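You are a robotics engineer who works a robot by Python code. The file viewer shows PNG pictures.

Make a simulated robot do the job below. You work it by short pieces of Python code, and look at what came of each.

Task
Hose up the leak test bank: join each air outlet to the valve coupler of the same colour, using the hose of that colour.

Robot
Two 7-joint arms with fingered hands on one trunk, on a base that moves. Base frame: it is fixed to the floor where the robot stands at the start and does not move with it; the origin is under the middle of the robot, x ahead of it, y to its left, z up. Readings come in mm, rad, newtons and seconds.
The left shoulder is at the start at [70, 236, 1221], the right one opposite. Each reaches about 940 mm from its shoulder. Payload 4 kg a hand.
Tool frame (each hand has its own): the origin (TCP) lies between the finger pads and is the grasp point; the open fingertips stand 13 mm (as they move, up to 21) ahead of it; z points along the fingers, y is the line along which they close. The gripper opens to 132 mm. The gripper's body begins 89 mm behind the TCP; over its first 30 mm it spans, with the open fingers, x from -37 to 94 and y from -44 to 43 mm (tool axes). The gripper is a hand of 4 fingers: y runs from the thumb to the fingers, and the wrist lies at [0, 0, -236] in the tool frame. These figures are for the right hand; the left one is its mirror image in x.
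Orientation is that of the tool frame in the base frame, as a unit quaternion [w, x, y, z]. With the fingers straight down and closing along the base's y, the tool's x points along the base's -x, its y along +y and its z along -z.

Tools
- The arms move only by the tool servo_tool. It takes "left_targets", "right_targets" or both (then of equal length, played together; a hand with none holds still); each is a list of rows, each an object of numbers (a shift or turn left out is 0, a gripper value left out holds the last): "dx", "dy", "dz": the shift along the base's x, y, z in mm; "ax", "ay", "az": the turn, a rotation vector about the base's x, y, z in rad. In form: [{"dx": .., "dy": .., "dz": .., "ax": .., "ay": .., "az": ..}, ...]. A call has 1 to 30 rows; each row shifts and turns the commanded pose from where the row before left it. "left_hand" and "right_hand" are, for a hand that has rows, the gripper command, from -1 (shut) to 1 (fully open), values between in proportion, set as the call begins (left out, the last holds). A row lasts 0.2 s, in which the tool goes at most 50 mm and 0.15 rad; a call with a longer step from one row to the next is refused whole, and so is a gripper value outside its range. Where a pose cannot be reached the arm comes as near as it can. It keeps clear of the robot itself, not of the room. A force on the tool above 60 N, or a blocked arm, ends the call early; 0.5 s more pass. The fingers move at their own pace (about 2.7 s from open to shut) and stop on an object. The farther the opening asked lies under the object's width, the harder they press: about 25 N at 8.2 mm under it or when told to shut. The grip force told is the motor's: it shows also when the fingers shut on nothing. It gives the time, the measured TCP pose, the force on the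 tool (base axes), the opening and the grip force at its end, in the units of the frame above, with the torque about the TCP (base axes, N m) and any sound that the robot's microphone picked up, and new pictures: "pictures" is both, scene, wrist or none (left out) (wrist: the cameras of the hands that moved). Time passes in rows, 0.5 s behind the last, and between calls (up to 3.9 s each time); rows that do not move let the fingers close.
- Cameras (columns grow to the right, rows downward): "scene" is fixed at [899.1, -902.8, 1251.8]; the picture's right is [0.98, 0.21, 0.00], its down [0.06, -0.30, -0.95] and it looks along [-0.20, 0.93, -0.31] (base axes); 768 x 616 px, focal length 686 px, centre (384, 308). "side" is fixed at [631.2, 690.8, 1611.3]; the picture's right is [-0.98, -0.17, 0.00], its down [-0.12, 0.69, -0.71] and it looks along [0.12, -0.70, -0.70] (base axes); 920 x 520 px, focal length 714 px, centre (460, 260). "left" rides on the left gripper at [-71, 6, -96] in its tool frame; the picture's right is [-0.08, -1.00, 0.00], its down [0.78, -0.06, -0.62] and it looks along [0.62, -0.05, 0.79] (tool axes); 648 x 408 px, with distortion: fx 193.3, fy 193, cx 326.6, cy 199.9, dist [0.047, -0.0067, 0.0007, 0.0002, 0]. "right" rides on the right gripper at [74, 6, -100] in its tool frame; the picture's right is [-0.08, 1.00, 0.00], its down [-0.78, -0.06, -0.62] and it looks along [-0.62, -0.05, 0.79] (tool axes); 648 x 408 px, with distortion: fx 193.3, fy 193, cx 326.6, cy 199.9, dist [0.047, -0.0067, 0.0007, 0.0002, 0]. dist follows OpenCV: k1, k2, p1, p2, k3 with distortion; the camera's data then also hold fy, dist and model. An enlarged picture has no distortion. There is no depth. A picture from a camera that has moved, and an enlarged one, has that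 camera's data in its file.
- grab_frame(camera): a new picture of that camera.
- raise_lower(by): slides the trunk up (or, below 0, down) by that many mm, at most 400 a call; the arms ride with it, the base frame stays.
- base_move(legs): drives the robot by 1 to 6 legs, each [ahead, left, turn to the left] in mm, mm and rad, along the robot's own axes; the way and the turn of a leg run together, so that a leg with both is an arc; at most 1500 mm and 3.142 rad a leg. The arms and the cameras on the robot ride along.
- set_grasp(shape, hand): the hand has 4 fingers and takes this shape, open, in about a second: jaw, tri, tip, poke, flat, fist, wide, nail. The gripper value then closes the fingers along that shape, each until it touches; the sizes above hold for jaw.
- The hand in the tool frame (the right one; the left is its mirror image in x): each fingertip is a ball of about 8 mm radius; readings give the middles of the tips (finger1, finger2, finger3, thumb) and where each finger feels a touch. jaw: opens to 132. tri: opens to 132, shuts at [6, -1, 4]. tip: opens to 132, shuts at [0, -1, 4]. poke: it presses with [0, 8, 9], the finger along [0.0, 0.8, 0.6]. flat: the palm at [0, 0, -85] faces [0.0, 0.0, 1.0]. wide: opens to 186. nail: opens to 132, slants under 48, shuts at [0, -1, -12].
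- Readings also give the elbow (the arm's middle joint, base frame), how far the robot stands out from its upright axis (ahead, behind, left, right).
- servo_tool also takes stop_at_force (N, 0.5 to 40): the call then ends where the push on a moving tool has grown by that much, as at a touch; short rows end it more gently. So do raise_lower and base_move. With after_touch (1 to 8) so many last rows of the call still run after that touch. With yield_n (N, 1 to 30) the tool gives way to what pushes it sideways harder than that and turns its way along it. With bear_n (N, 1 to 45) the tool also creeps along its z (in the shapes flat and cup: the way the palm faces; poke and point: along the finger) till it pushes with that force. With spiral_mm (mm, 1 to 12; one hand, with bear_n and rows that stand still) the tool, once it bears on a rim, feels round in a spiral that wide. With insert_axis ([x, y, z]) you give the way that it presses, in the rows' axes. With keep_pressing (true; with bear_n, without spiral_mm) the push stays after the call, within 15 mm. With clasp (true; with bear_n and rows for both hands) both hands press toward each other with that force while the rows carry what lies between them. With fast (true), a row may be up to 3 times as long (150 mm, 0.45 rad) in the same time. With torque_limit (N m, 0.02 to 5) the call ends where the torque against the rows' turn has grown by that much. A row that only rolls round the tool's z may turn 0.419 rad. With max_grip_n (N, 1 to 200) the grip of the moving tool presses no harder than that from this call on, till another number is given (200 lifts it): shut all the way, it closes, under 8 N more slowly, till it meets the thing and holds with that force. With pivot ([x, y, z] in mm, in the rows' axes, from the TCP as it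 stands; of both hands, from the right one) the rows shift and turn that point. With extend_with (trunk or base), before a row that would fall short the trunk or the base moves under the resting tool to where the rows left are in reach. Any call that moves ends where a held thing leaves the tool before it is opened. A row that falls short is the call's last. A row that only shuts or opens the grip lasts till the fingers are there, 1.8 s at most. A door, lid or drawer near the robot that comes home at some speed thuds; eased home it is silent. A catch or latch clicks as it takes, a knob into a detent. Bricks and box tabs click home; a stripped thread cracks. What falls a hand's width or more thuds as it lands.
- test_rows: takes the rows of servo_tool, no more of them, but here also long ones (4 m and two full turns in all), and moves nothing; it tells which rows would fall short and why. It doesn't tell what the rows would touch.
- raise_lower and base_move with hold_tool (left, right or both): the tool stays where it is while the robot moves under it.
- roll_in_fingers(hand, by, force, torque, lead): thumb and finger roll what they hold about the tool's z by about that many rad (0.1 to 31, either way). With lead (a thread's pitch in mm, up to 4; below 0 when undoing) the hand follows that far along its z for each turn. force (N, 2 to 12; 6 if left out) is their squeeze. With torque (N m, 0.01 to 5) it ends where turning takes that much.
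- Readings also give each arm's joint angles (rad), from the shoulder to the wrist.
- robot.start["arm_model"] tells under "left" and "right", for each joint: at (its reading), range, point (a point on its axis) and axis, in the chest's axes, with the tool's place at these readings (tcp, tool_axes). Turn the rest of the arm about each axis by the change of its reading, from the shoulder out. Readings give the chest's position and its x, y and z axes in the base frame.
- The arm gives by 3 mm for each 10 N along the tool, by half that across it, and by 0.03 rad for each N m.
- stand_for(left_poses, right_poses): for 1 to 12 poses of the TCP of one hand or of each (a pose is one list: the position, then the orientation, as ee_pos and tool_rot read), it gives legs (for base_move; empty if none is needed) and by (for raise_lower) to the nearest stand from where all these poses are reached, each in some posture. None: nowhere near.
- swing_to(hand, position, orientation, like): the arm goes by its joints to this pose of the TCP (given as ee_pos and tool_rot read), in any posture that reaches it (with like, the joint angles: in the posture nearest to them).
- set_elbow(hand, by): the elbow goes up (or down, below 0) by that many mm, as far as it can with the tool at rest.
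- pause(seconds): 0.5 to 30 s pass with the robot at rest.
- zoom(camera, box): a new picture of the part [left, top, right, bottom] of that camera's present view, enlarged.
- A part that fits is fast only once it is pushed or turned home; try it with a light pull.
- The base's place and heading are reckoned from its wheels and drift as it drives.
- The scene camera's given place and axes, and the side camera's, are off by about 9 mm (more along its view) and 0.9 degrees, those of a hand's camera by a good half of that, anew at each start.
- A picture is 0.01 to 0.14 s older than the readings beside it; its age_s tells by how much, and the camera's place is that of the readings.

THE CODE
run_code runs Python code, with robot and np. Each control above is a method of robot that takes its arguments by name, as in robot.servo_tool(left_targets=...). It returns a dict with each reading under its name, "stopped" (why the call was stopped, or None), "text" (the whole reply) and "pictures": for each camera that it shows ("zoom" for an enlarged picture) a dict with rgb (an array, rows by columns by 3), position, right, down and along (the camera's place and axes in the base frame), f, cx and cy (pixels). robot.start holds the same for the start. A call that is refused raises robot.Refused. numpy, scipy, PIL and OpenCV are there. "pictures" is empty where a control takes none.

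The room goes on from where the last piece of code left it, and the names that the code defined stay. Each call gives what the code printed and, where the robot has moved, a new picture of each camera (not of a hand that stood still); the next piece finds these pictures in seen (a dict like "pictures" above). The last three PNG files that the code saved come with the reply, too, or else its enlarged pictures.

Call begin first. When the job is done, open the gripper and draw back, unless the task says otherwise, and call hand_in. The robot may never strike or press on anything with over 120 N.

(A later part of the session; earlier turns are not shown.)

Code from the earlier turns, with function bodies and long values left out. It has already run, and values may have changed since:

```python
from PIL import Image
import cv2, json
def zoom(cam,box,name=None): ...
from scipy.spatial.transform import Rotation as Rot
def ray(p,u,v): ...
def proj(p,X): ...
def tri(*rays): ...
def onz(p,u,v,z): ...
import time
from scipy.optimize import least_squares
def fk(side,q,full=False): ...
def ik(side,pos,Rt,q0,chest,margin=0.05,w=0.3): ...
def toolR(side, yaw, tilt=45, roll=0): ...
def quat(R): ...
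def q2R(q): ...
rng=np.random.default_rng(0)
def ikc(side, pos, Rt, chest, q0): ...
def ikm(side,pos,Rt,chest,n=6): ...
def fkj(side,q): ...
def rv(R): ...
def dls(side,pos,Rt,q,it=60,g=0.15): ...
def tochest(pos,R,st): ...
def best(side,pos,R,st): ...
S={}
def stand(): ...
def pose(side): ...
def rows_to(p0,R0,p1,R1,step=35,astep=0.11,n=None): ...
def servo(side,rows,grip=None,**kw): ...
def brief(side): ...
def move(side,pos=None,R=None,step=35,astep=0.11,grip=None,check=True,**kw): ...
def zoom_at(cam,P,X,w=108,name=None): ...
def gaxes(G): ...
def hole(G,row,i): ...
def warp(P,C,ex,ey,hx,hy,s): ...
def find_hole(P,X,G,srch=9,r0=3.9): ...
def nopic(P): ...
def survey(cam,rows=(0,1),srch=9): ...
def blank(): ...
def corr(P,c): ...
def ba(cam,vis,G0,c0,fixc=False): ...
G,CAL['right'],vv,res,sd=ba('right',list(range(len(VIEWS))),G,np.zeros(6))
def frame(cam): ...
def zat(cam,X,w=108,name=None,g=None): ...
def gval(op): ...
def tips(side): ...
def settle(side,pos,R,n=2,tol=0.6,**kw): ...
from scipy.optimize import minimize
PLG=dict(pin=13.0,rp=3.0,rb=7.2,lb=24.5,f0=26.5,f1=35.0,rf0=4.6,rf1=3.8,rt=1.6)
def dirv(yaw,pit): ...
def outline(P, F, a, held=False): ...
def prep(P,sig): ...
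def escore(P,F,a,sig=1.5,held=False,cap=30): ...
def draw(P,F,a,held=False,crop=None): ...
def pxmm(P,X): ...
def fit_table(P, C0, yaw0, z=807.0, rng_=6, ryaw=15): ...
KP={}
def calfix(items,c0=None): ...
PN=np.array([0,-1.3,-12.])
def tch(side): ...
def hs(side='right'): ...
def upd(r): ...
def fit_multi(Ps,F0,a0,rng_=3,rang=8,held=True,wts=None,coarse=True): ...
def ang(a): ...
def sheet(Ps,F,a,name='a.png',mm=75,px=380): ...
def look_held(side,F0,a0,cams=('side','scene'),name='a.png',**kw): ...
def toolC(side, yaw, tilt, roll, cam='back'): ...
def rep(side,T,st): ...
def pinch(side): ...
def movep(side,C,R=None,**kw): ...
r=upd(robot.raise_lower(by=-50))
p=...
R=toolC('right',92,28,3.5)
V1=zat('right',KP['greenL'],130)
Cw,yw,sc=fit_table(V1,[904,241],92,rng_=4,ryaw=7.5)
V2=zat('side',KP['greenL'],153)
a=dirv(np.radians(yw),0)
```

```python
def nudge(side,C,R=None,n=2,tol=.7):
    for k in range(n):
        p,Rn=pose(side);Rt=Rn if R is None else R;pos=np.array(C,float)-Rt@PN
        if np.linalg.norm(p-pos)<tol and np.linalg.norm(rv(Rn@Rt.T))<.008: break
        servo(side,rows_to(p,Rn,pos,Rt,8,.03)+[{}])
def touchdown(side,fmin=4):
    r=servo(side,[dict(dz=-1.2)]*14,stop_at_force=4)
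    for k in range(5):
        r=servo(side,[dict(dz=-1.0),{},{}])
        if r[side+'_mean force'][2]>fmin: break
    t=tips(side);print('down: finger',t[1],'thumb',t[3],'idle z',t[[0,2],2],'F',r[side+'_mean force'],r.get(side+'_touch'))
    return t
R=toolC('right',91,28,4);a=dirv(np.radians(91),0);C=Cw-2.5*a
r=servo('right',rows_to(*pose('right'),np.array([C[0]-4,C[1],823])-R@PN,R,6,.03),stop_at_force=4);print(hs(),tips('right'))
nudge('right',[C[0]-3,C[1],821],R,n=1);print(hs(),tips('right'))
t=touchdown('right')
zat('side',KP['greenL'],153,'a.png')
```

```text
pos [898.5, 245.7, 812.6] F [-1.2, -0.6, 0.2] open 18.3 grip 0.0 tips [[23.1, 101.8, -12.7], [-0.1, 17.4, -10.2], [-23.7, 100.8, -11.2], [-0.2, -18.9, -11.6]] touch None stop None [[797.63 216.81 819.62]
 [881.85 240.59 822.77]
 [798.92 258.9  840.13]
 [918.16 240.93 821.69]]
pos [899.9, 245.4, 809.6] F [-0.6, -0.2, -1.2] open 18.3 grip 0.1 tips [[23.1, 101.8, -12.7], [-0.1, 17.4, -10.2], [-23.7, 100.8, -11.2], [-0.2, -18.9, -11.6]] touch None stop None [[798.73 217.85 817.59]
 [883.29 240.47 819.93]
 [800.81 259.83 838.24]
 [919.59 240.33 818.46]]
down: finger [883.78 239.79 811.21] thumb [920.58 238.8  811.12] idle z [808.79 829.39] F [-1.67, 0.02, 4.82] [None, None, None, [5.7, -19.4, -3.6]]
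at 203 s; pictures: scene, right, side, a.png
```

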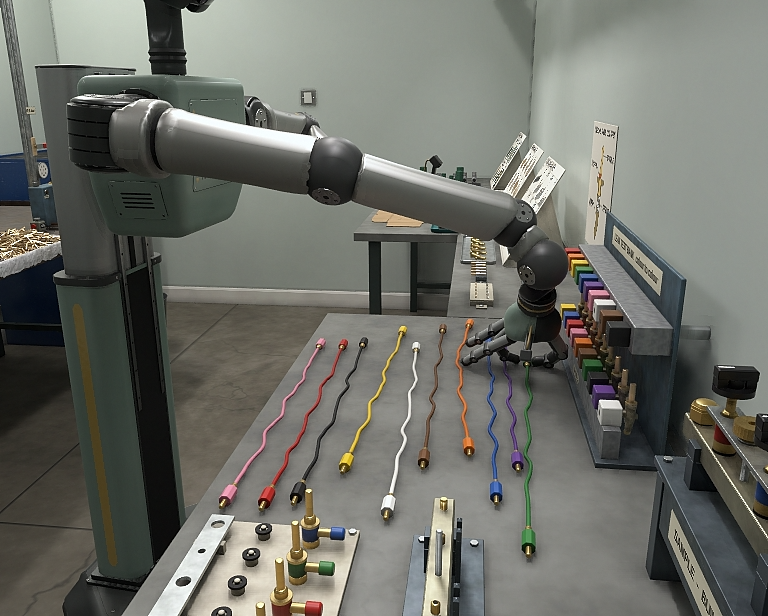

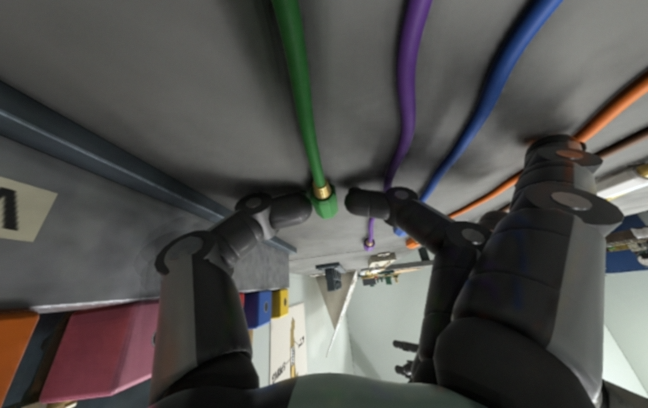

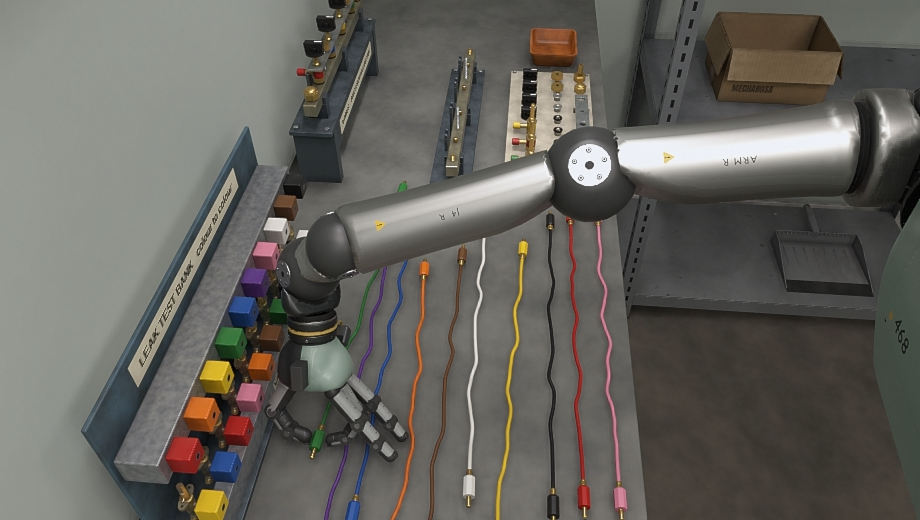

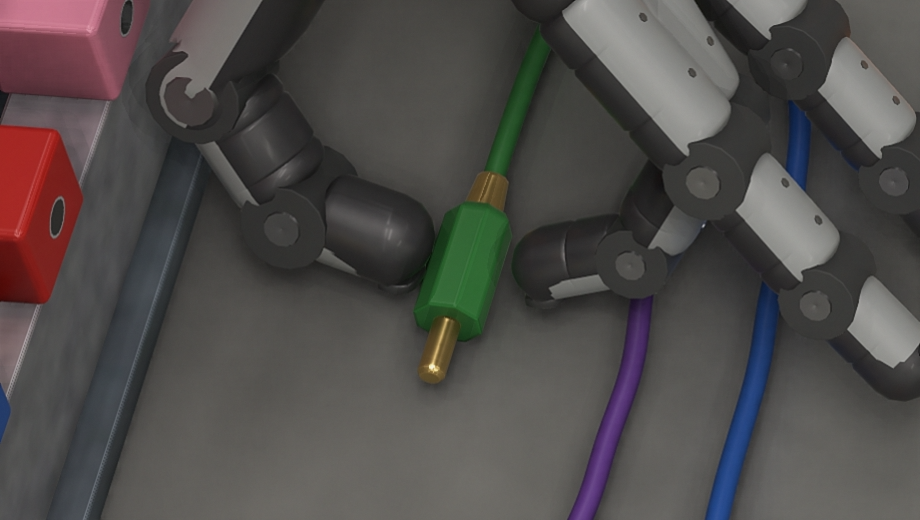

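```python
r=servo('right',[{}]*6,grip=-1,max_grip_n=6);print(hs())
r=servo('right',[dict(dz=2,dx=-1.5)]*3+[dict(dz=5,dx=-2)]*3+[dict(dz=8,dx=-3)]*3);print(hs())
r=servo('right',[{}]*5,grip=-1,max_grip_n=25);print(hs())
assert 7<r['right_opening']<13
n_,t_,u_=gaxes(G);BY=np.degrees(G[3])
movep('right',[850,170,880],toolC('right',50,28,18),step=20,astep=.09);print(brief('right'))
H=hole(G,0,6);R=toolC('right',BY,28,32)
movep('right',H-80*n_+[0,0,5],R,step=20,astep=.09);print(brief('right'))
movep('right',H-45*n_+[0,0,3],R,step=10,stop_at_force=4);print(brief('right'),hs())
F,a,sc,im=look_held('right',pinch('right')+15*n_-[0,1.5,3],n_);print(F-H,ang(a),sc)
zoom('scene',[500,300,660,430],'b.png')
```

```text
pos [897.4, 244.4, 800.6] F [-1.4, -1.4, 4.5] open 10.3 grip 6.0 tips [[22.9, 98.2, -8.3], [0.4, 11.3, -10.6], [-22.9, 87.7, 0.0], [0.4, -16.3, -12.7]] touch [[25.2, 98.7, -3.1], [0.1, 6.1, -10.6], None, [1.0, -8.1, -12.4]] stop None
pos [880.3, 245.9, 843.2] F [0.2, 0.5, -0.5] open 9.6 grip 3.3 tips [[22.9, 96.3, -6.9], [-0.2, 12.1, -9.9], [-23.0, 93.9, -5.2], [0.4, -16.3, -12.7]] touch [None, [0.0, 5.9, -10.1], None, [1.1, -8.2, -11.8]] stop None
pos [879.5, 244.6, 843.2] F [0.3, 0.1, 0.3] open 8.5 grip 11.2 tips [[23.0, 88.6, -1.5], [0.2, 11.3, -10.7], [-22.9, 81.7, 1.8], [-0.8, -15.3, -12.3]] touch [None, [0.5, 5.8, -9.4], None, [-0.8, -8.3, -10.6]] stop None
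right pos [850.0, 177.6, 870.7] F [-0.5, -0.7, -0.2] open 8.4 grip 11.0 q [1.52, 0.6, -1.67, 1.28, -0.98, 0.36, -0.04] stop None
right pos [909.2, 83.2, 858.1] F [0.2, -0.4, 1.1] open 8.4 grip 11.4 q [1.28, 0.82, -1.43, 1.35, -0.78, 0.09, 0.54] stop None
right pos [946.0, 89.3, 856.2] F [-0.4, 0.6, -0.5] open 8.4 grip 11.4 q [1.31, 0.7, -1.44, 1.14, -0.8, 0.17, 0.48] stop None pos [946.0, 89.3, 856.2] F [-0.4, 0.6, -0.5] open 8.4 grip 11.4 tips [[23.0, 88.6, -1.5], [0.2, 11.3, -10.7], [-22.9, 77.9, 5.0], [-0.8, -15.3, -12.3]] touch [None, [0.0, 5.6, -9.5], None, [0.2, -7.2, -9.8]] stop None
[-27.01  -0.69   0.5 ] [1.8 4.2] [0.2, 0.21, 0.51]
at 217 s; pictures: scene, right, side, a.png, b.png
```

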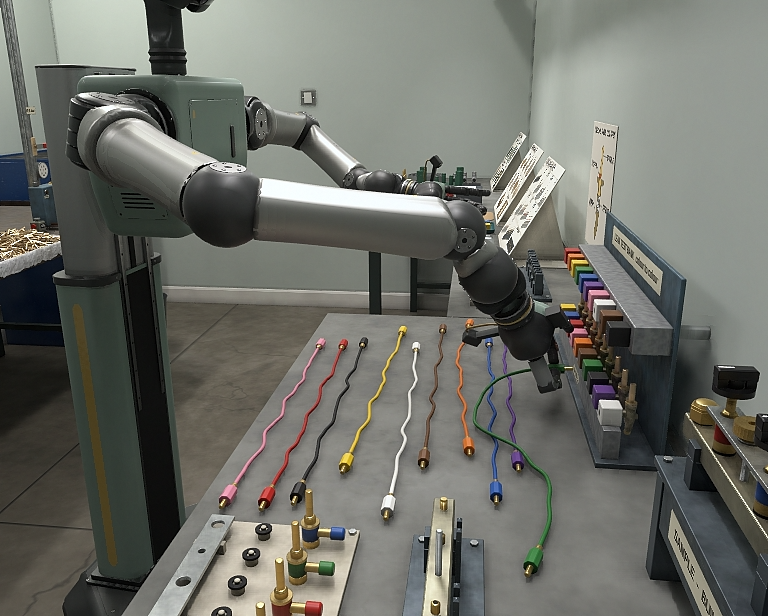

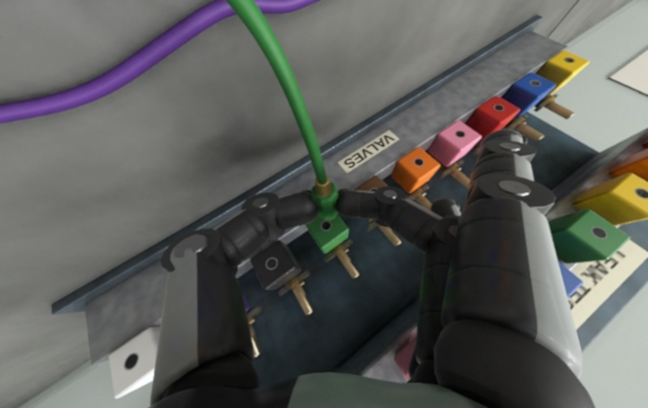

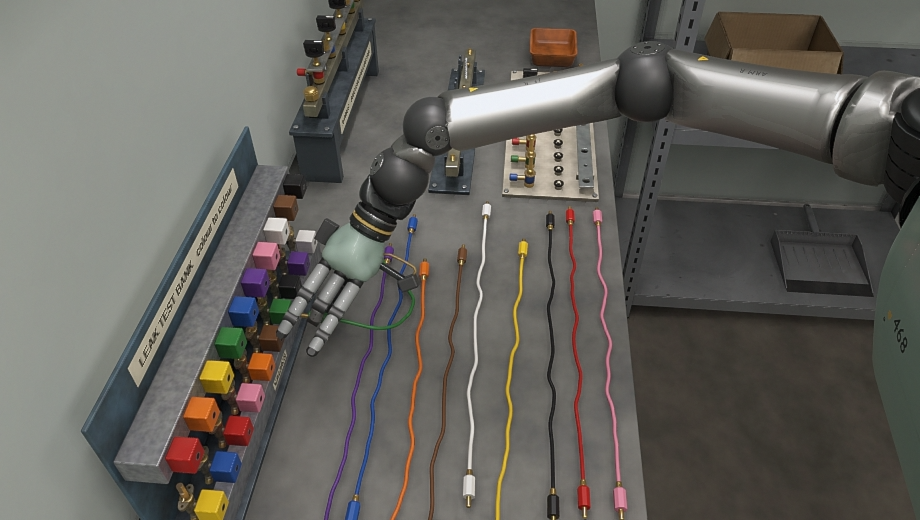

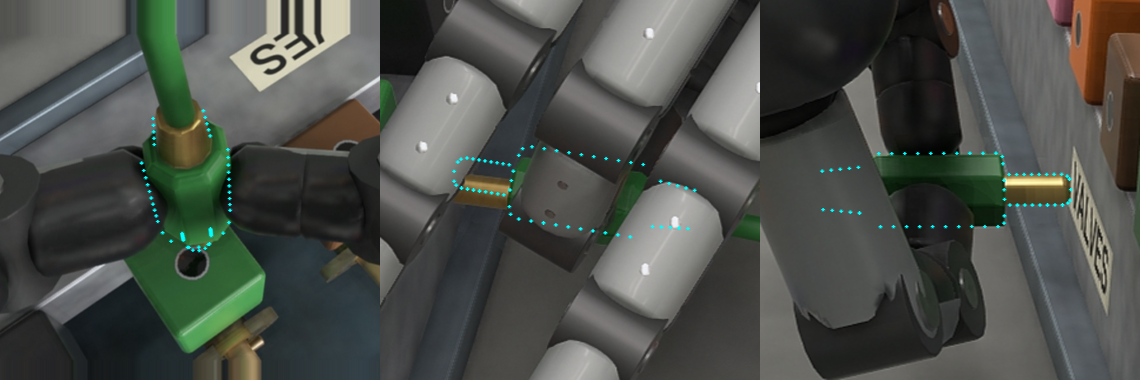

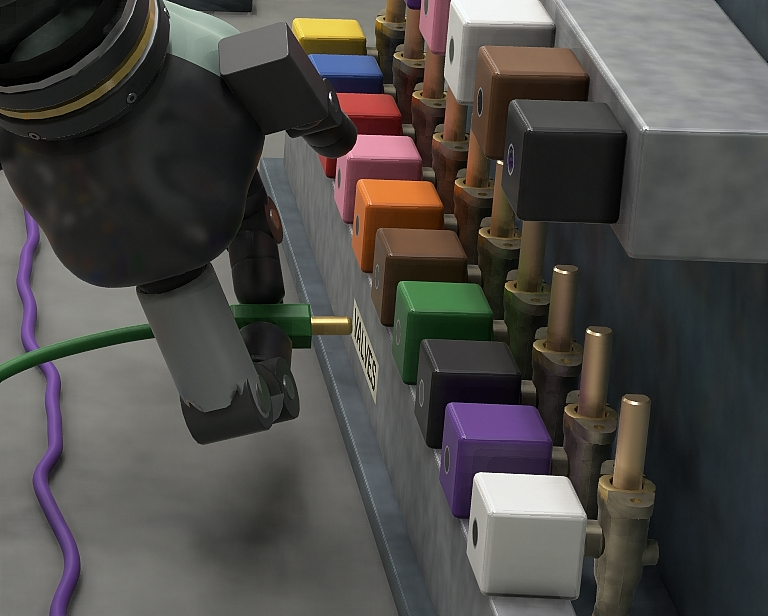

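```python
def outline(P,F,a,held=False):
    # held: False all, True front+rear, 'pin' pin only, 'front' pin and front of body
    v=np.array(P['position'])-F;va=v@a;w=v-va*a;dist=np.linalg.norm(w);w=w/dist;s=np.cross(a,w)
    L=PLG;pts=[];nr=[];wt=[]
    def side(a0,a1,r0,r1,n,ww=1):
        t=np.linspace(0,1,n)[:,None];r=r0+(r1-r0)*t;k=min(.9,r0/dist)
        for sg in(1,-1):
            nn=sg*s*np.sqrt(1-k*k)+w*k
            pts.append(F+a*(a0+(a1-a0)*t)+r*nn);nr.append(np.tile(nn,(n,1)));wt.append(np.full(n,ww))
    sl=-va/max(dist-L['rb'],1)
    hid=max(0,sl*(L['rb']-.8));hidr=max(0,-sl*L['rb']*.7)
    side(min(hid+1,10),L['pin']-L['rt'],L['rp'],L['rp'],8,1.5*float(np.clip((11.4-hid)/6,0,1)))
    if held is False: side(-1,-L['lb']+1,L['rb'],L['rb'],10)
    elif held!='pin': side(-1,-6,L['rb'],L['rb'],4)
    if held is True: side(-20,-L['lb']+.5,L['rb'],L['rb'],3)
    if held in(False,True): side(-L['f0']-1-min(hidr,5),-L['f1']+.5,L['rf0']-.1-min(hidr,5)*.09,L['rf1'],5,1.3)
    vh=v/np.linalg.norm(v);ap=a-(a@vh)*vh;ap/=np.linalg.norm(ap);sg=1 if va<0 else -1
    wtip=1.5*float(np.clip((13-sl*4.2)/2,0,1))
    for th in np.radians([-50,-25,0,25,50]):
        nn=ap*np.cos(th)+s*np.sin(th);rad=nn-(nn@a)*a;rn=np.linalg.norm(rad)
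        rad=rad/rn if rn>.15 else rad/.15
        pts.append((F+a*(L['pin']-L['rt'])+rad*(L['rp']-L['rt'])+nn*L['rt'])[None]);nr.append(nn[None]);wt.append([wtip])
    if held!='pin':
      for th in np.radians([-65,-45,-15,0,15,45,65] if va<0 else [-70,-50,50,70]):
        rad=sg*w*np.cos(th)+s*np.sin(th);pts.append((F+L['rb']*rad)[None]);nn=a*1.0+rad*abs(va)/dist*.5;nr.append((nn/np.linalg.norm(nn))[None]);wt.append([.8])
    return np.vstack(pts),np.vstack(nr),np.concatenate(wt)
def prep(P,sig):
    k='_c%s'%sig
    if k not in P:
        im=P['rgb'].astype(np.float32)
        P[k]=cv2.GaussianBlur(22*np.log(im+18),(0,0),sig)
    return P[k]
def escore(P,F,a,sig=1.5,held=False,cap=10):
    X,N,W=outline(P,F,a,held);u=proj(P,X);d=proj(P,X+N*.5)-u;d/=np.linalg.norm(d,axis=1)[:,None]+1e-9
    im=prep(P,sig);q=np.stack([u+d*sig,u-d*sig]).astype(np.float32)-.5
    c=cv2.remap(im,q[...,0].copy(),q[...,1].copy(),cv2.INTER_LINEAR,borderMode=cv2.BORDER_REPLICATE)
    e=c[0]-c[1];m=e.mean(1,keepdims=True);g=np.sqrt((m[:,0]**2)*2+4*((e-m)**2).sum(1))
    return float((W*np.tanh(g/cap)).sum()/W.sum())
def fit_multi(Ps,F0,a0,modes,wts,rng_=3,rang=8,nco=500,offs=None):
    yaw0=np.degrees(np.arctan2(a0[1],a0[0]));p0=np.degrees(np.arcsin(a0[2]))
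    ks=[pxmm(P,F0) for P in Ps]
    def f(x,m):
        a=dirv(np.radians(x[3]),np.radians(x[4]))
        return -sum(w*escore(P,x[:3],a,round(max(1.1,k*m),1),md) for P,k,w,md in zip(Ps,ks,wts,modes) if w>0)/sum(wts)
    x0=np.r_[F0,yaw0,p0];st=[x0]
    if nco:
        c=[x0+np.r_[rng.uniform(-rng_,rng_,3),rng.uniform(-rang,rang,2)] for i in range(nco)];c.sort(key=lambda x:f(x,.8));st+=c[:5]
    out=[]
    for x in st:
        for m,h in((.7,1.),(.28,.4)):
            o=minimize(f,x,args=(m,),method='Nelder-Mead',options=dict(initial_simplex=np.vstack([x,x+np.diag([h,h,h,3*h,3*h])]),xatol=.04,fatol=2e-4,maxfev=350));x=o.x
        out.append((o.fun,x))
    sc,x=min(out,key=lambda o:o[0]);a=dirv(np.radians(x[3]),np.radians(x[4]))
    return x[:3],a,[round(escore(P,x[:3],a,round(max(1.1,k*.28),1),md),2) for P,k,md in zip(Ps,ks,modes)]
def sheet(Ps,F,a,name='a.png',mm=60,px=380,back=6,marks=()):
    ims=[]
    for P in Ps:
        k=pxmm(P,F);n=int(mm*k);c=proj(P,F-a*back);im=cv2.getRectSubPix(P['rgb'],(n,n),tuple(float(v)-.5 for v in c));im=cv2.resize(im,(px,px),interpolation=cv2.INTER_CUBIC)
        X,N,W=outline(P,F,a)
        for u in (proj(P,X[W>0])-c)*px/n+px/2-.5: cv2.circle(im,(int(u[0]*8),int(u[1]*8)),9,(0,255,255),-1,cv2.LINE_AA,3)
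        for X in marks:
            u=(proj(P,X)-c)*px/n+px/2-.5;cv2.circle(im,(int(u[0]*8),int(u[1]*8)),14,(255,0,255),-1,cv2.LINE_AA,3)
        ims.append(im)
    im=np.hstack(ims)
    if name: Image.fromarray(im).save(name)
    return im
def loc(X,H): n,t,u=gaxes(G);d=X-H;return np.round([d@n,d@t,d@u],2)
Ps=[zat('right',F-8*a,130),zat('side',F,153),zat('scene',F,128)]
for w in ([1,0,1],[0,1,1],[1,.7,1]):
    t0=time.time();F1,a1,sc=fit_multi(Ps,F,a,[True,'pin','front'],w);print(loc(F1,H),loc(F1+13*a1,H),ang(a1),sc,time.time()-t0)
d=find_hole(Ps[0],H,G,3);print(loc(d['X'],H),d['score'])
sheet(Ps,F1,a1,marks=[H])
```

```text
[-26.84   2.08   0.45] [-13.88   1.48   1.22] [2.5 3.4] [0.62, 0.21, 0.83] 4.646243572235107
[-26.79   4.13  -0.58] [-13.82   4.04   0.26] [4.7 3.7] [0.4, 0.65, 0.84] 3.5085251331329346
[-26.98   3.8   -0.18] [-13.98   4.2   -0.13] [6.8 0.2] [0.64, 0.62, 0.77] 4.423925161361694
[-0.   -1.46  0.96] 7.613833427429199
at 217 s; pictures: a.png
```

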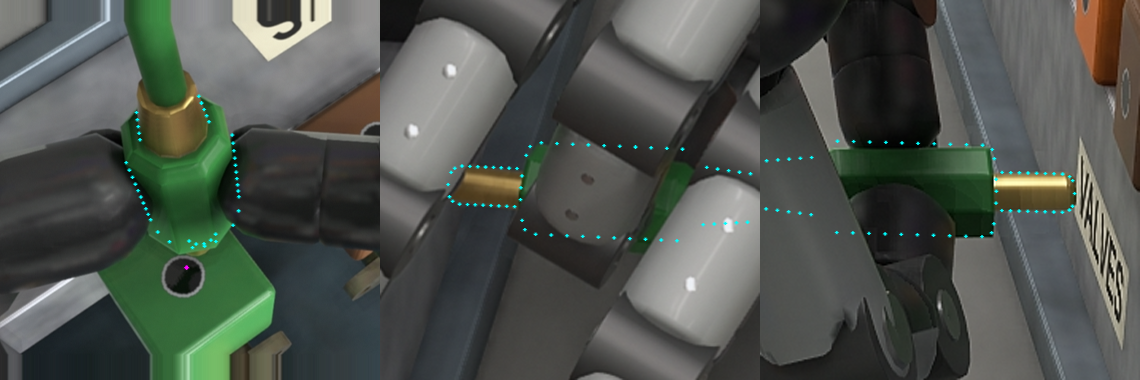

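```python
def handfix(side,row,i,g=None):
    # translation of the hand camera that makes the visible holes fit
    g=g or frame(side);ob=[]
    for r_,j in [(row,i),(row,i-1),(row,i+1),(row,i-2),(row,i+2),(row,i-3),(row,i+3),(1-row,i),(1-row,i-2),(1-row,i+2)]:
        if not 0<=j<10 or (r_,j) in DONE: continue
        X=hole(G,r_,j);u=proj(g,X)
        if (X-g['position'])@g['along']<40 or not(25<u[0]<623 and 25<u[1]<383): continue
        P=zat(side,X,108,g=g);d=find_hole(P,X,G,4)
        if d and d['score']>4 and d['res']<.12 and abs(d['r']-3.42)<.2: ob.append((P,X,d['uv'],1.5 if (r_,j)==(row,i) else 1/(1+.3*abs(j-i)+abs(r_-row))))
    if not ob: return None,0
    def f(x): return np.r_[np.concatenate([w*(proj(P,X-x)-uv)/pxmm(P,X)/.15 for P,X,uv,w in ob]),x/2]
    return least_squares(f,np.zeros(3),loss='soft_l1').x,len(ob)
DONE=set();HF={'left':np.zeros(3),'right':np.zeros(3)}
def look_ins(side,row,i,F0,a0,name='a.png',wts=(1,.7,1),modes=(True,'pin','front'),rng_=2,rang=5,nco=300):
    H=hole(G,row,i);g=frame(side);d,nh=handfix(side,row,i,g)
    if d is not None: HF[side]=d
    P=zat(side,F0-8*a0,130,g=g);P['position']=P['position']+HF[side]
    Ps=[P,zat('side',F0,153),zat('scene',F0,128)]
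    F,a,sc=fit_multi(Ps,F0,a0,modes,wts,rng_,rang,nco);im=sheet(Ps,F,a,name,marks=[H])
    print('tip',loc(F+13*a,H),'ang',ang(a)-[BY,0],'sc',sc,'handfix',HF[side],nh)
    return F,a,im
def align(side,F,a,tipT,aT=None,gain=1.0,**kw):
    aT=gaxes(G)[0] if aT is None else aT
    p,R=pose(side);tip=F+13*a;w=np.cross(a,aT)*gain;dR=Rot.from_rotvec(w).as_matrix()
    p1=tipT+dR@(p-tip)
    servo(side,rows_to(p,R,p1,dR@R,5,.03)+[{}],**kw)
    p2,R2=pose(side);D=R2@R.T
    return p2+D@(F-p),D@a
F,a,im=look_ins('right',0,6,F1,a1,None)
F,a=align('right',F,a,H-6*n_,stop_at_force=4);print(hs())
F,a,im2=look_ins('right',0,6,F,a,None)
Image.fromarray(np.vstack([im,im2])).save('a.png')
```

```text
tip [-13.52   3.87   0.37] ang [-1.91  4.4 ] sc [0.64, 0.64, 0.85] handfix [-1.58  1.27 -0.54] 5
pos [952.9, 86.0, 856.7] F [-0.5, -0.4, 0.4] open 7.2 grip 10.8 tips [[23.0, 88.6, -1.5], [-0.3, 10.7, -9.4], [-22.9, 77.9, 5.0], [-0.8, -15.3, -12.3]] touch [None, [1.3, 6.2, -8.2], None, [0.2, -8.2, -10.0]] stop None
tip [-6.55  0.15 -1.78] ang [-0.11 -2.1 ] sc [0.64, 0.71, 0.83] handfix [-0.76  0.83 -0.71] 5
at 218 s; pictures: scene, right, side, a.png
```

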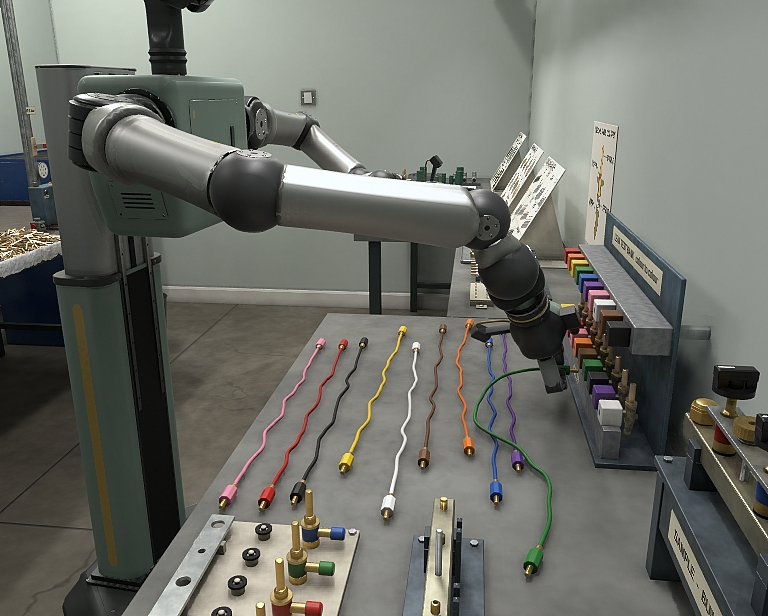

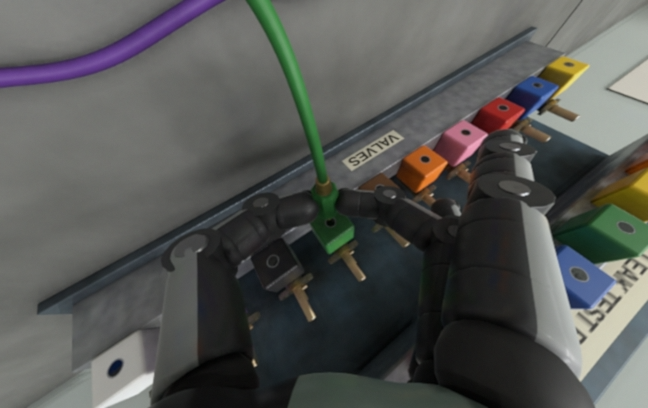

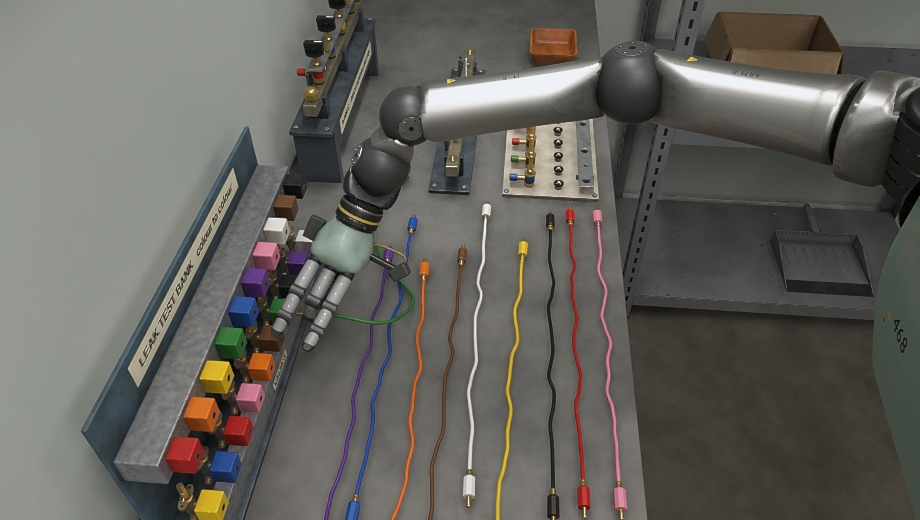

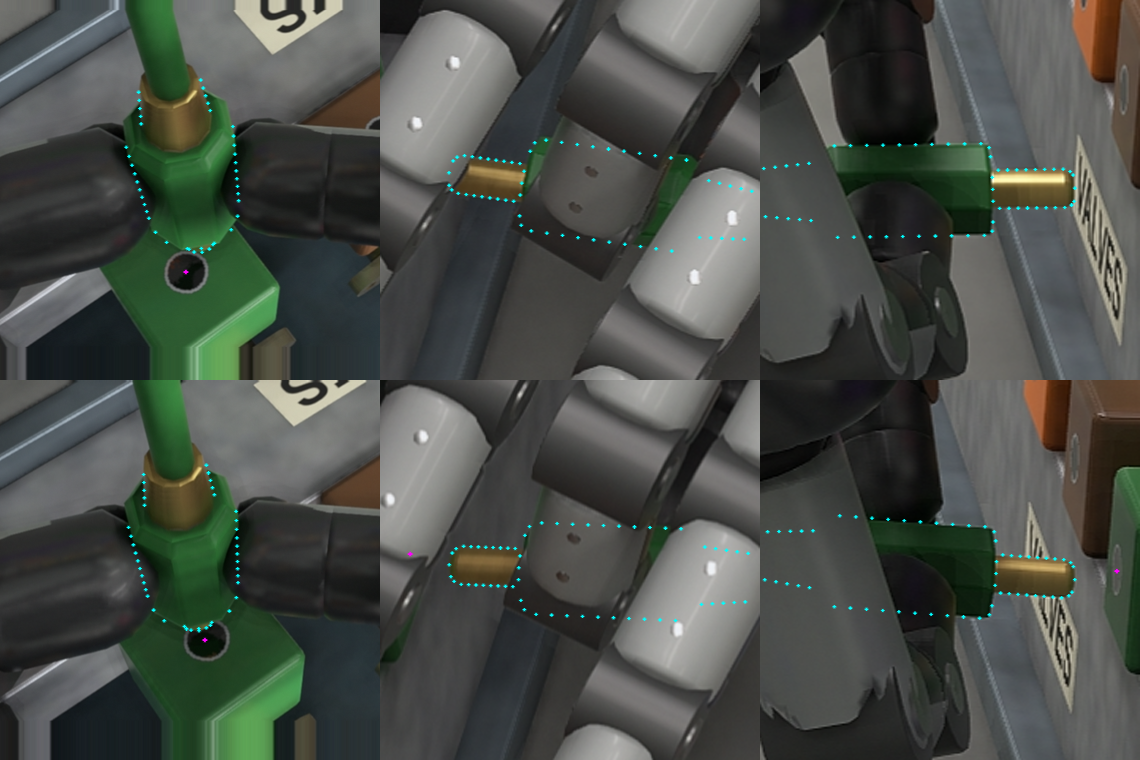

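```python
def fwd(side,d,step=1.0,**kw):
    n=gaxes(G)[0];k=max(1,int(round(abs(d)/step)));s=n*d/k
    return servo(side,[dict(dx=float(s[0]),dy=float(s[1]))]*k,**kw)
def follow(side,p,R,F,a):
    p2,R2=pose(side);D=R2@R.T;return p2+D@(F-p),D@a
F,a=align('right',F,a,H-3*n_,stop_at_force=4);print(hs())
F,a,im=look_ins('right',0,6,F,a,None)
e=loc(F+13*a,H)
if np.hypot(e[1],e[2])<1.0:
    p,R=pose('right');r=fwd('right',16,stop_at_force=5);print(hs());F,a=follow('right',p,R,F,a);print('by hand',loc(F+13*a,H))
    Ps=[zat('right',F-8*a,130),zat('side',F,153),zat('scene',F,128)];im=np.vstack([im,sheet(Ps,F,a,None,marks=[H])])
Image.fromarray(im).save('a.png')
```

```text
pos [957.0, 85.5, 858.1] F [0.2, -0.7, 0.4] open 7.1 grip 11.2 tips [[23.0, 88.6, -1.5], [-0.3, 10.7, -9.4], [-22.9, 77.9, 5.0], [-0.8, -15.3, -12.3]] touch [None, [0.8, 6.6, -8.3], None, [0.5, -8.0, -10.4]] stop None
tip [-2.51 -0.07  0.36] ang [-1.01  1.3 ] sc [0.71, 0.73, 0.86] handfix [-0.97  2.   -0.78] 4
pos [967.7, 87.2, 857.1] F [-0.1, -0.2, -0.5] open 6.8 grip 24.7 tips [[23.0, 88.6, -1.5], [-0.3, 10.7, -9.4], [-22.9, 77.9, 5.0], [0.5, -14.0, -12.8]] touch [None, [-1.6, 5.7, -5.4], None, [-0.5, -8.3, -6.0]] stop stopped in row 12 (right hand): the force on the tool changed by as much as was asked; the commanded pose now lies on the row's line, as far along as the tool got
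by hand [ 8.3   0.67 -0.64]
at 222 s; pictures: scene, right, side, a.png
```

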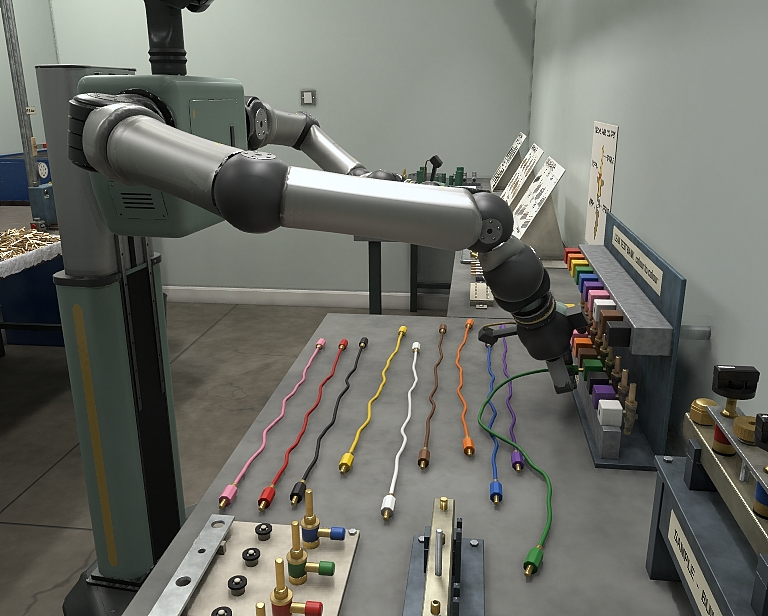

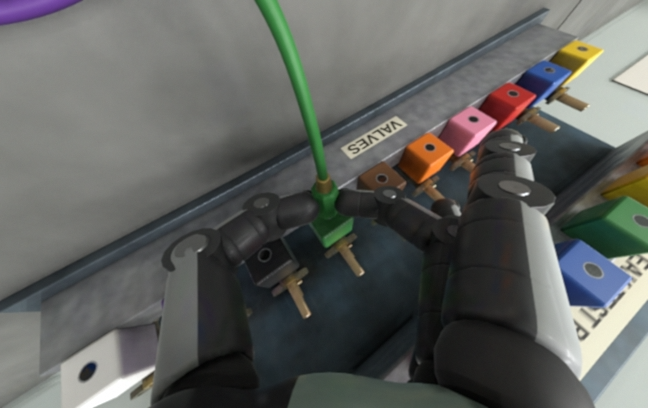

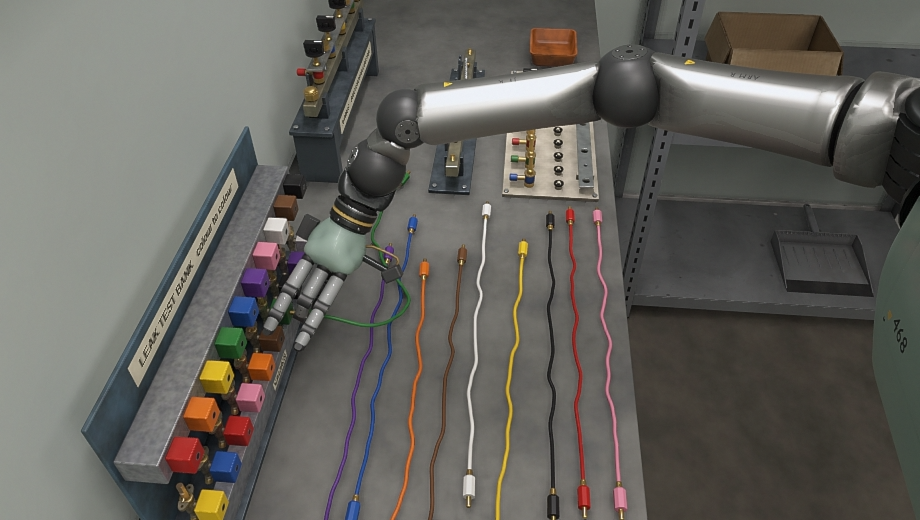

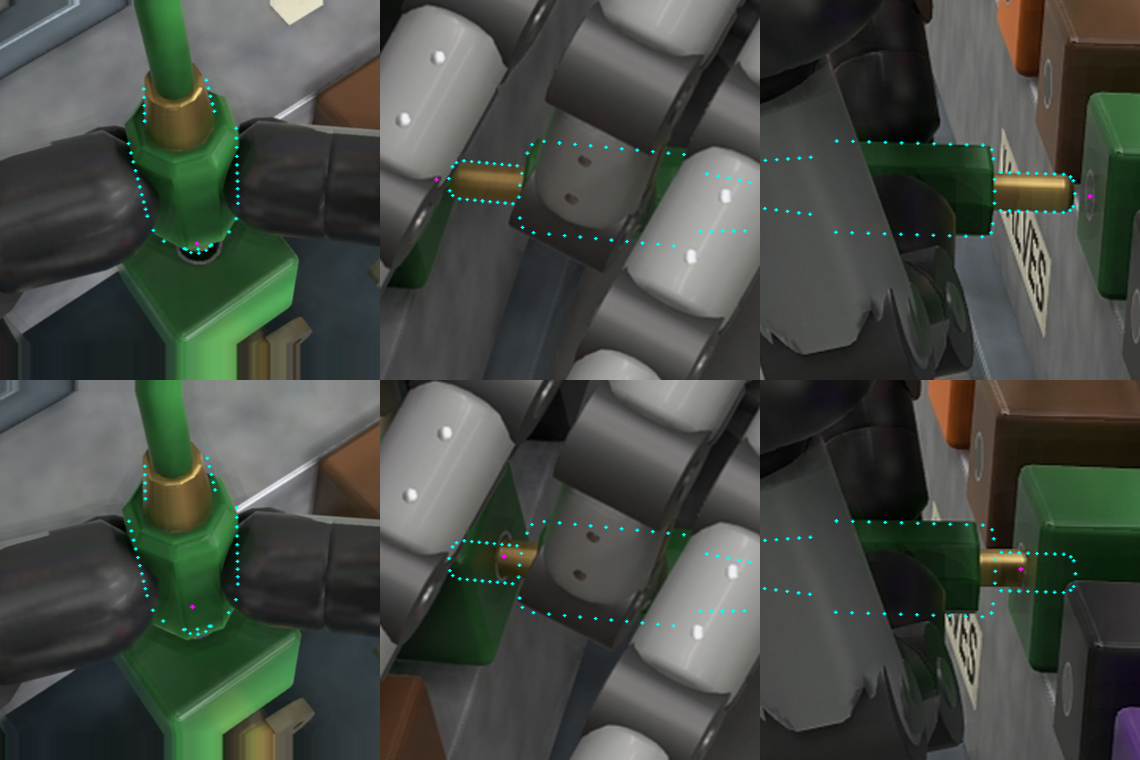

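```python
ims=[]
def crop(P,X,mm=50,px=250):
    k=pxmm(P,X);n=int(mm*k);return cv2.resize(cv2.getRectSubPix(P['rgb'],(n,n),tuple(float(v)-.5 for v in proj(P,X))),(px,px),interpolation=cv2.INTER_CUBIC)
p0=pinch('right')
for k in range(5):
    s=n_*1.2;r=servo('right',[dict(dx=float(s[0]),dy=float(s[1])),{},{}])
    print(loc(pinch('right'),H),r.get('right_mean force'),r['right_opening'],r['right_finger_force'],r.get('right_touch'),r['stopped'])
    ims.append(crop(zat('scene',H,128),H-12*n_))
    if r['stopped'] or r['right_mean force'][0]<-14: break
print(r['text'][-900:])
Image.fromarray(np.hstack(ims)).save('a.png')
```

```text
[-22.11  -2.93   4.44] [-1.4, -0.12, -0.25] 6.8 11.7 [None, [-1.0, 5.9, -6.8], None, [-0.4, -8.1, -8.7]] None
[-22.11  -4.12   5.36] [-3.65, 1.26, 0.15] 6.6 25.0 [None, [-2.4, 6.2, -4.4], None, [-0.6, -7.4, -5.6]] None
[-22.42  -3.29   4.37] [-5.5, 1.16, -0.77] 6.6 25.1 [None, [-2.2, 6.1, -5.4], None, [-1.0, -8.0, -6.5]] None
[-22.12  -3.21   4.17] [-6.2, 0.6, 0.17] 6.6 25.0 [None, [-3.3, 6.0, -5.2], None, [-0.9, -7.8, -5.9]] None
[-20.71  -3.34   4.48] [-8.69, 0.68, 0.75] 6.6 25.1 [None, [-2.8, 6.0, -5.6], None, [-0.5, -8.4, -5.7]] None
3, 0.412, -0.499, 2.787]
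left_elbow: [286.2, 866.5, 1165.3]
right_ee_pos: [969.0, 87.0, 857.1]
right_tool_rot: [0.195, 0.016, 0.94, 0.28]
right_contact_force: [-8.6, 0.6, 0.2]
right_mean force: [-8.69, 0.68, 0.75]
right_wrist_torque: [-0.01, 0.0, 0.05]
right_opening: 6.6
right_finger_force: 25.1
right_shape: nail
right_fingertips: [[23.0, 76.6, 4.6], [-0.3, 10.7, -9.4], [-23.0, 78.1, 3.6], [-0.5, -13.7, -13.1]]
right_touch: [-, [-2.8, 6.0, -5.6], -, [-0.5, -8.4, -5.7]]
right_joint angles: [1.381, 0.56, -1.501, 0.864, -0.873, 0.319, 0.386]
right_elbow: [565.0, -108.2, 1144.8]
right joints allow a turn about the tool's z of: [6.283, -4.189]
trunk travel left (down, up): [-681.0, 259.0]
robot x, y, heading: [189.5, 284.4, 0.005]
stands out: [807.0, 288.0, 656.0, 458.0]
chest position: [191.7, 286.4, 1201.2]
chest axes: [[1.0, -0.0002, -0.0021], [0.0002, 1.0, -0.0008], [0.0021, 0.0008, 1.0]]
at 227 s; pictures: scene, side, a.png
```

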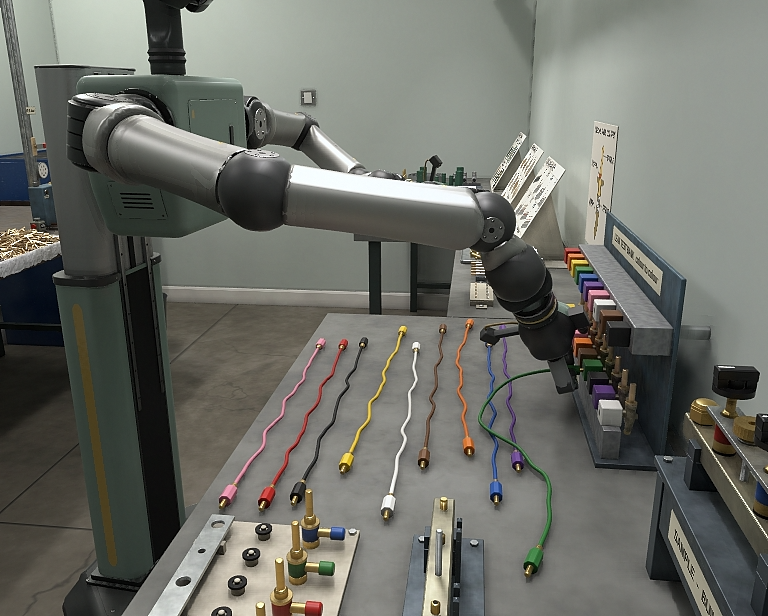

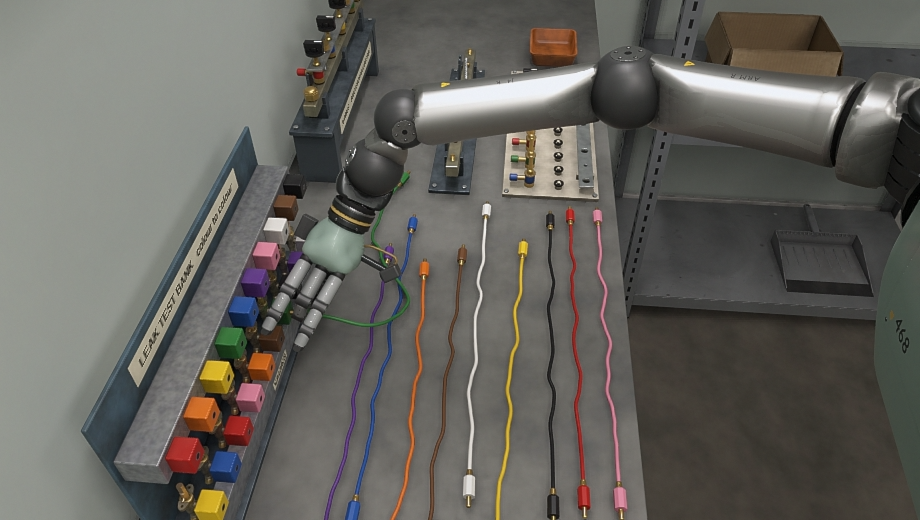

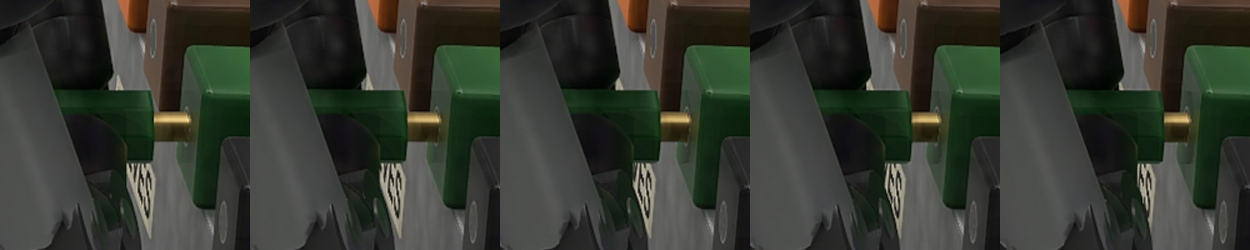

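```python
ims=[]
for k in range(6):
    s=n_*1.8;r=servo('right',[dict(dx=float(s[0]),dy=float(s[1])),{},{}])
    print(loc(pinch('right'),H),r.get('right_mean force'),r['right_opening'],r['right_finger_force'],r.get('right_touch'),r['stopped'])
    ims.append(crop(zat('scene',H,128),H-12*n_))
    if r['stopped'] or r['right_mean force'][0]<-22 or 'click' in r['text']: break
print([k for k in r if 'left' not in k and 'right' not in k])
Image.fromarray(np.hstack(ims)).save('a.png')
```

```text
[-20.02  -3.5    3.58] [-10.15, 0.6, -0.01] 6.6 25.6 [None, [-3.2, 5.9, -4.8], None, [-0.9, -8.4, -5.9]] None
[-19.14  -2.68   5.68] [-13.27, -0.83, 0.59] 6.7 25.0 [None, [-3.5, 5.6, -4.9], None, [-1.3, -8.4, -5.8]] None
  >> heard: snap
[-16.15  -2.84   4.88] [-10.78, 0.05, 1.5] 6.7 25.1 [None, [-2.0, 6.0, -4.7], None, [-0.7, -7.9, -6.4]] None
[-15.9   -3.57   5.48] [-11.69, 0.54, 0.24] 6.8 25.1 [None, [-1.9, 6.1, -5.2], None, [-1.4, -8.3, -6.2]] None
[-15.66  -3.62   5.48] [-15.67, -0.15, 0.84] 6.8 24.9 [None, [-1.4, 5.9, -4.7], None, [-0.9, -8.1, -6.0]] None
[-13.14  -3.54   5.88] [-19.13, -0.75, 2.5] 7.0 25.3 [None, [-3.3, 5.6, -4.8], None, [-1.2, -8.9, -6.2]] None
['stopped', 'text', 'time_s', 'robot x, y, heading', 'stands out', 'chest position', 'chest axes', 'pictures']
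at 231 s; pictures: scene, right, side, a.png
```

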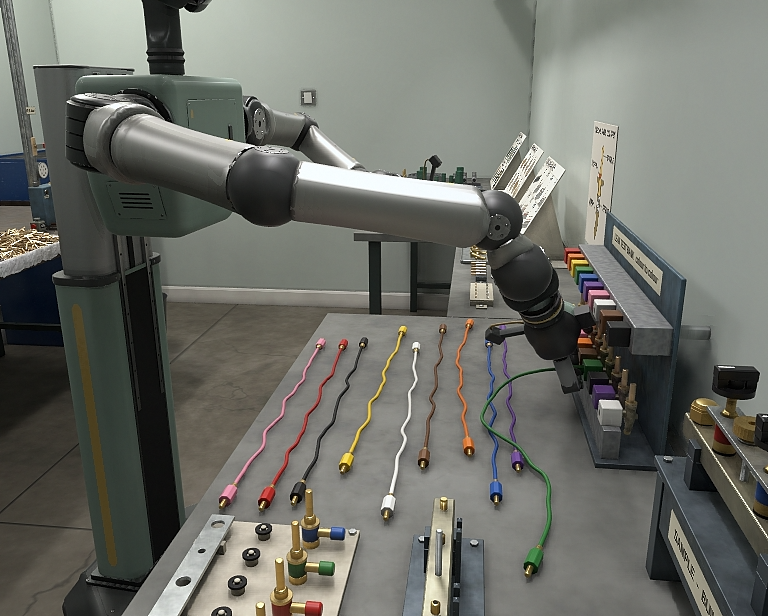

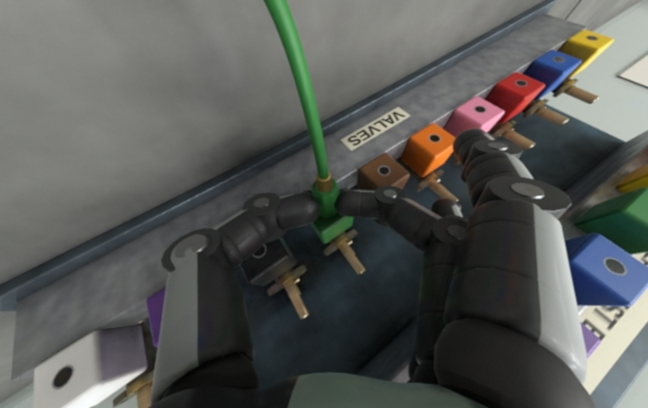

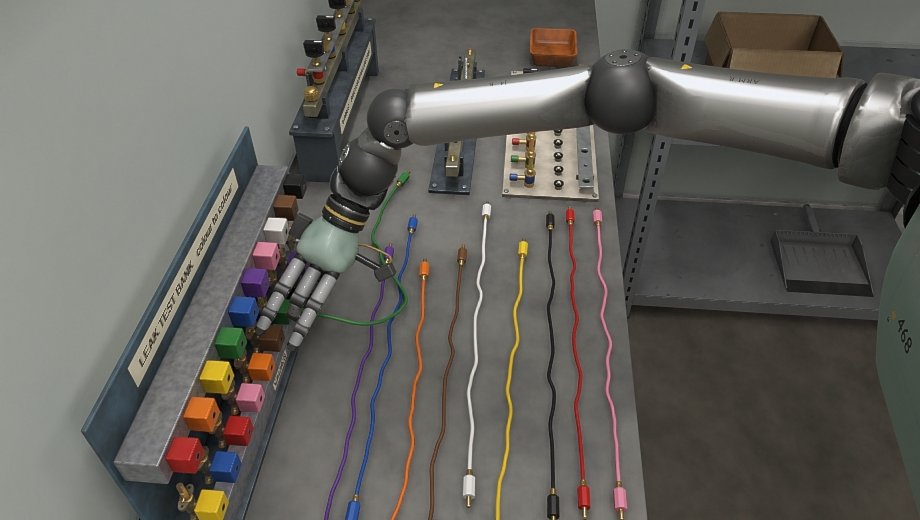

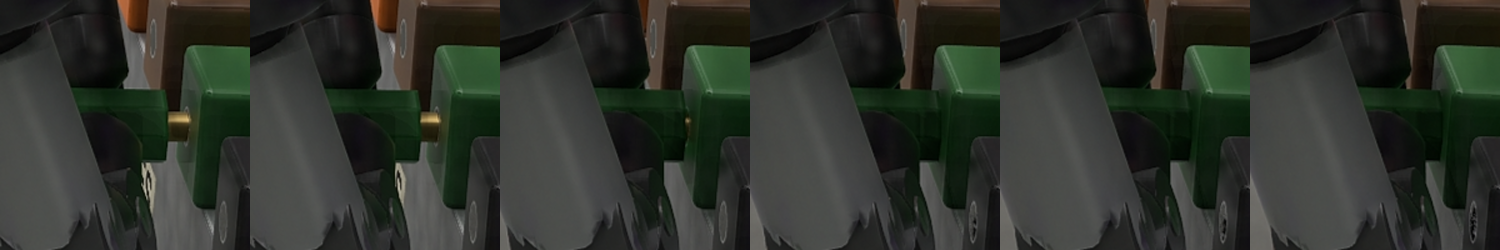

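```python
def stepn(side,d):
    s=gaxes(G)[0]*d;return servo(side,[dict(dx=float(s[0]),dy=float(s[1])),{},{}])
def fn(side): return float(np.dot(S[side+'_mean force'],gaxes(G)[0]))
for d in (-4,-3,-2,-2,-1.5,-1.5,-1.5,-1.5):
    stepn('right',d);print(d,round(fn('right'),1),loc(pinch('right'),H))
    if fn('right')>3: break
ims=[crop(zat('scene',H,128),H-12*n_,70,350)]
stepn('right',1.5)
servo('right',[{}]*4,grip=gval(24),max_grip_n=200);print(hs())
R=pose('right')[1]
movep('right',pinch('right')-12*n_-22*R[:,2],step=8);movep('right',pinch('right')-50*n_+[0,0,45],step=15)
DONE.add((0,6))
ims+=[crop(zat('scene',H,128),H-12*n_,70,350),crop(zat('side',H,153),H-12*n_,70,350)]
Image.fromarray(np.hstack(ims)).save('a.png')
```

```text
-4 -10.0 [-13.31  -3.62   6.06]
-3 -3.0 [-13.44  -3.61   6.24]
-2 3.5 [-13.54  -3.61   6.24]
pos [976.0, 87.4, 858.0] F [-0.7, -0.2, 0.0] open 24.7 grip 0.1 tips [[22.9, 99.5, -9.1], [0.5, 20.1, -10.7], [-23.1, 100.4, -9.8], [0.5, -21.6, -12.7]] touch None stop None
at 238 s; pictures: scene, right, side, a.png
```

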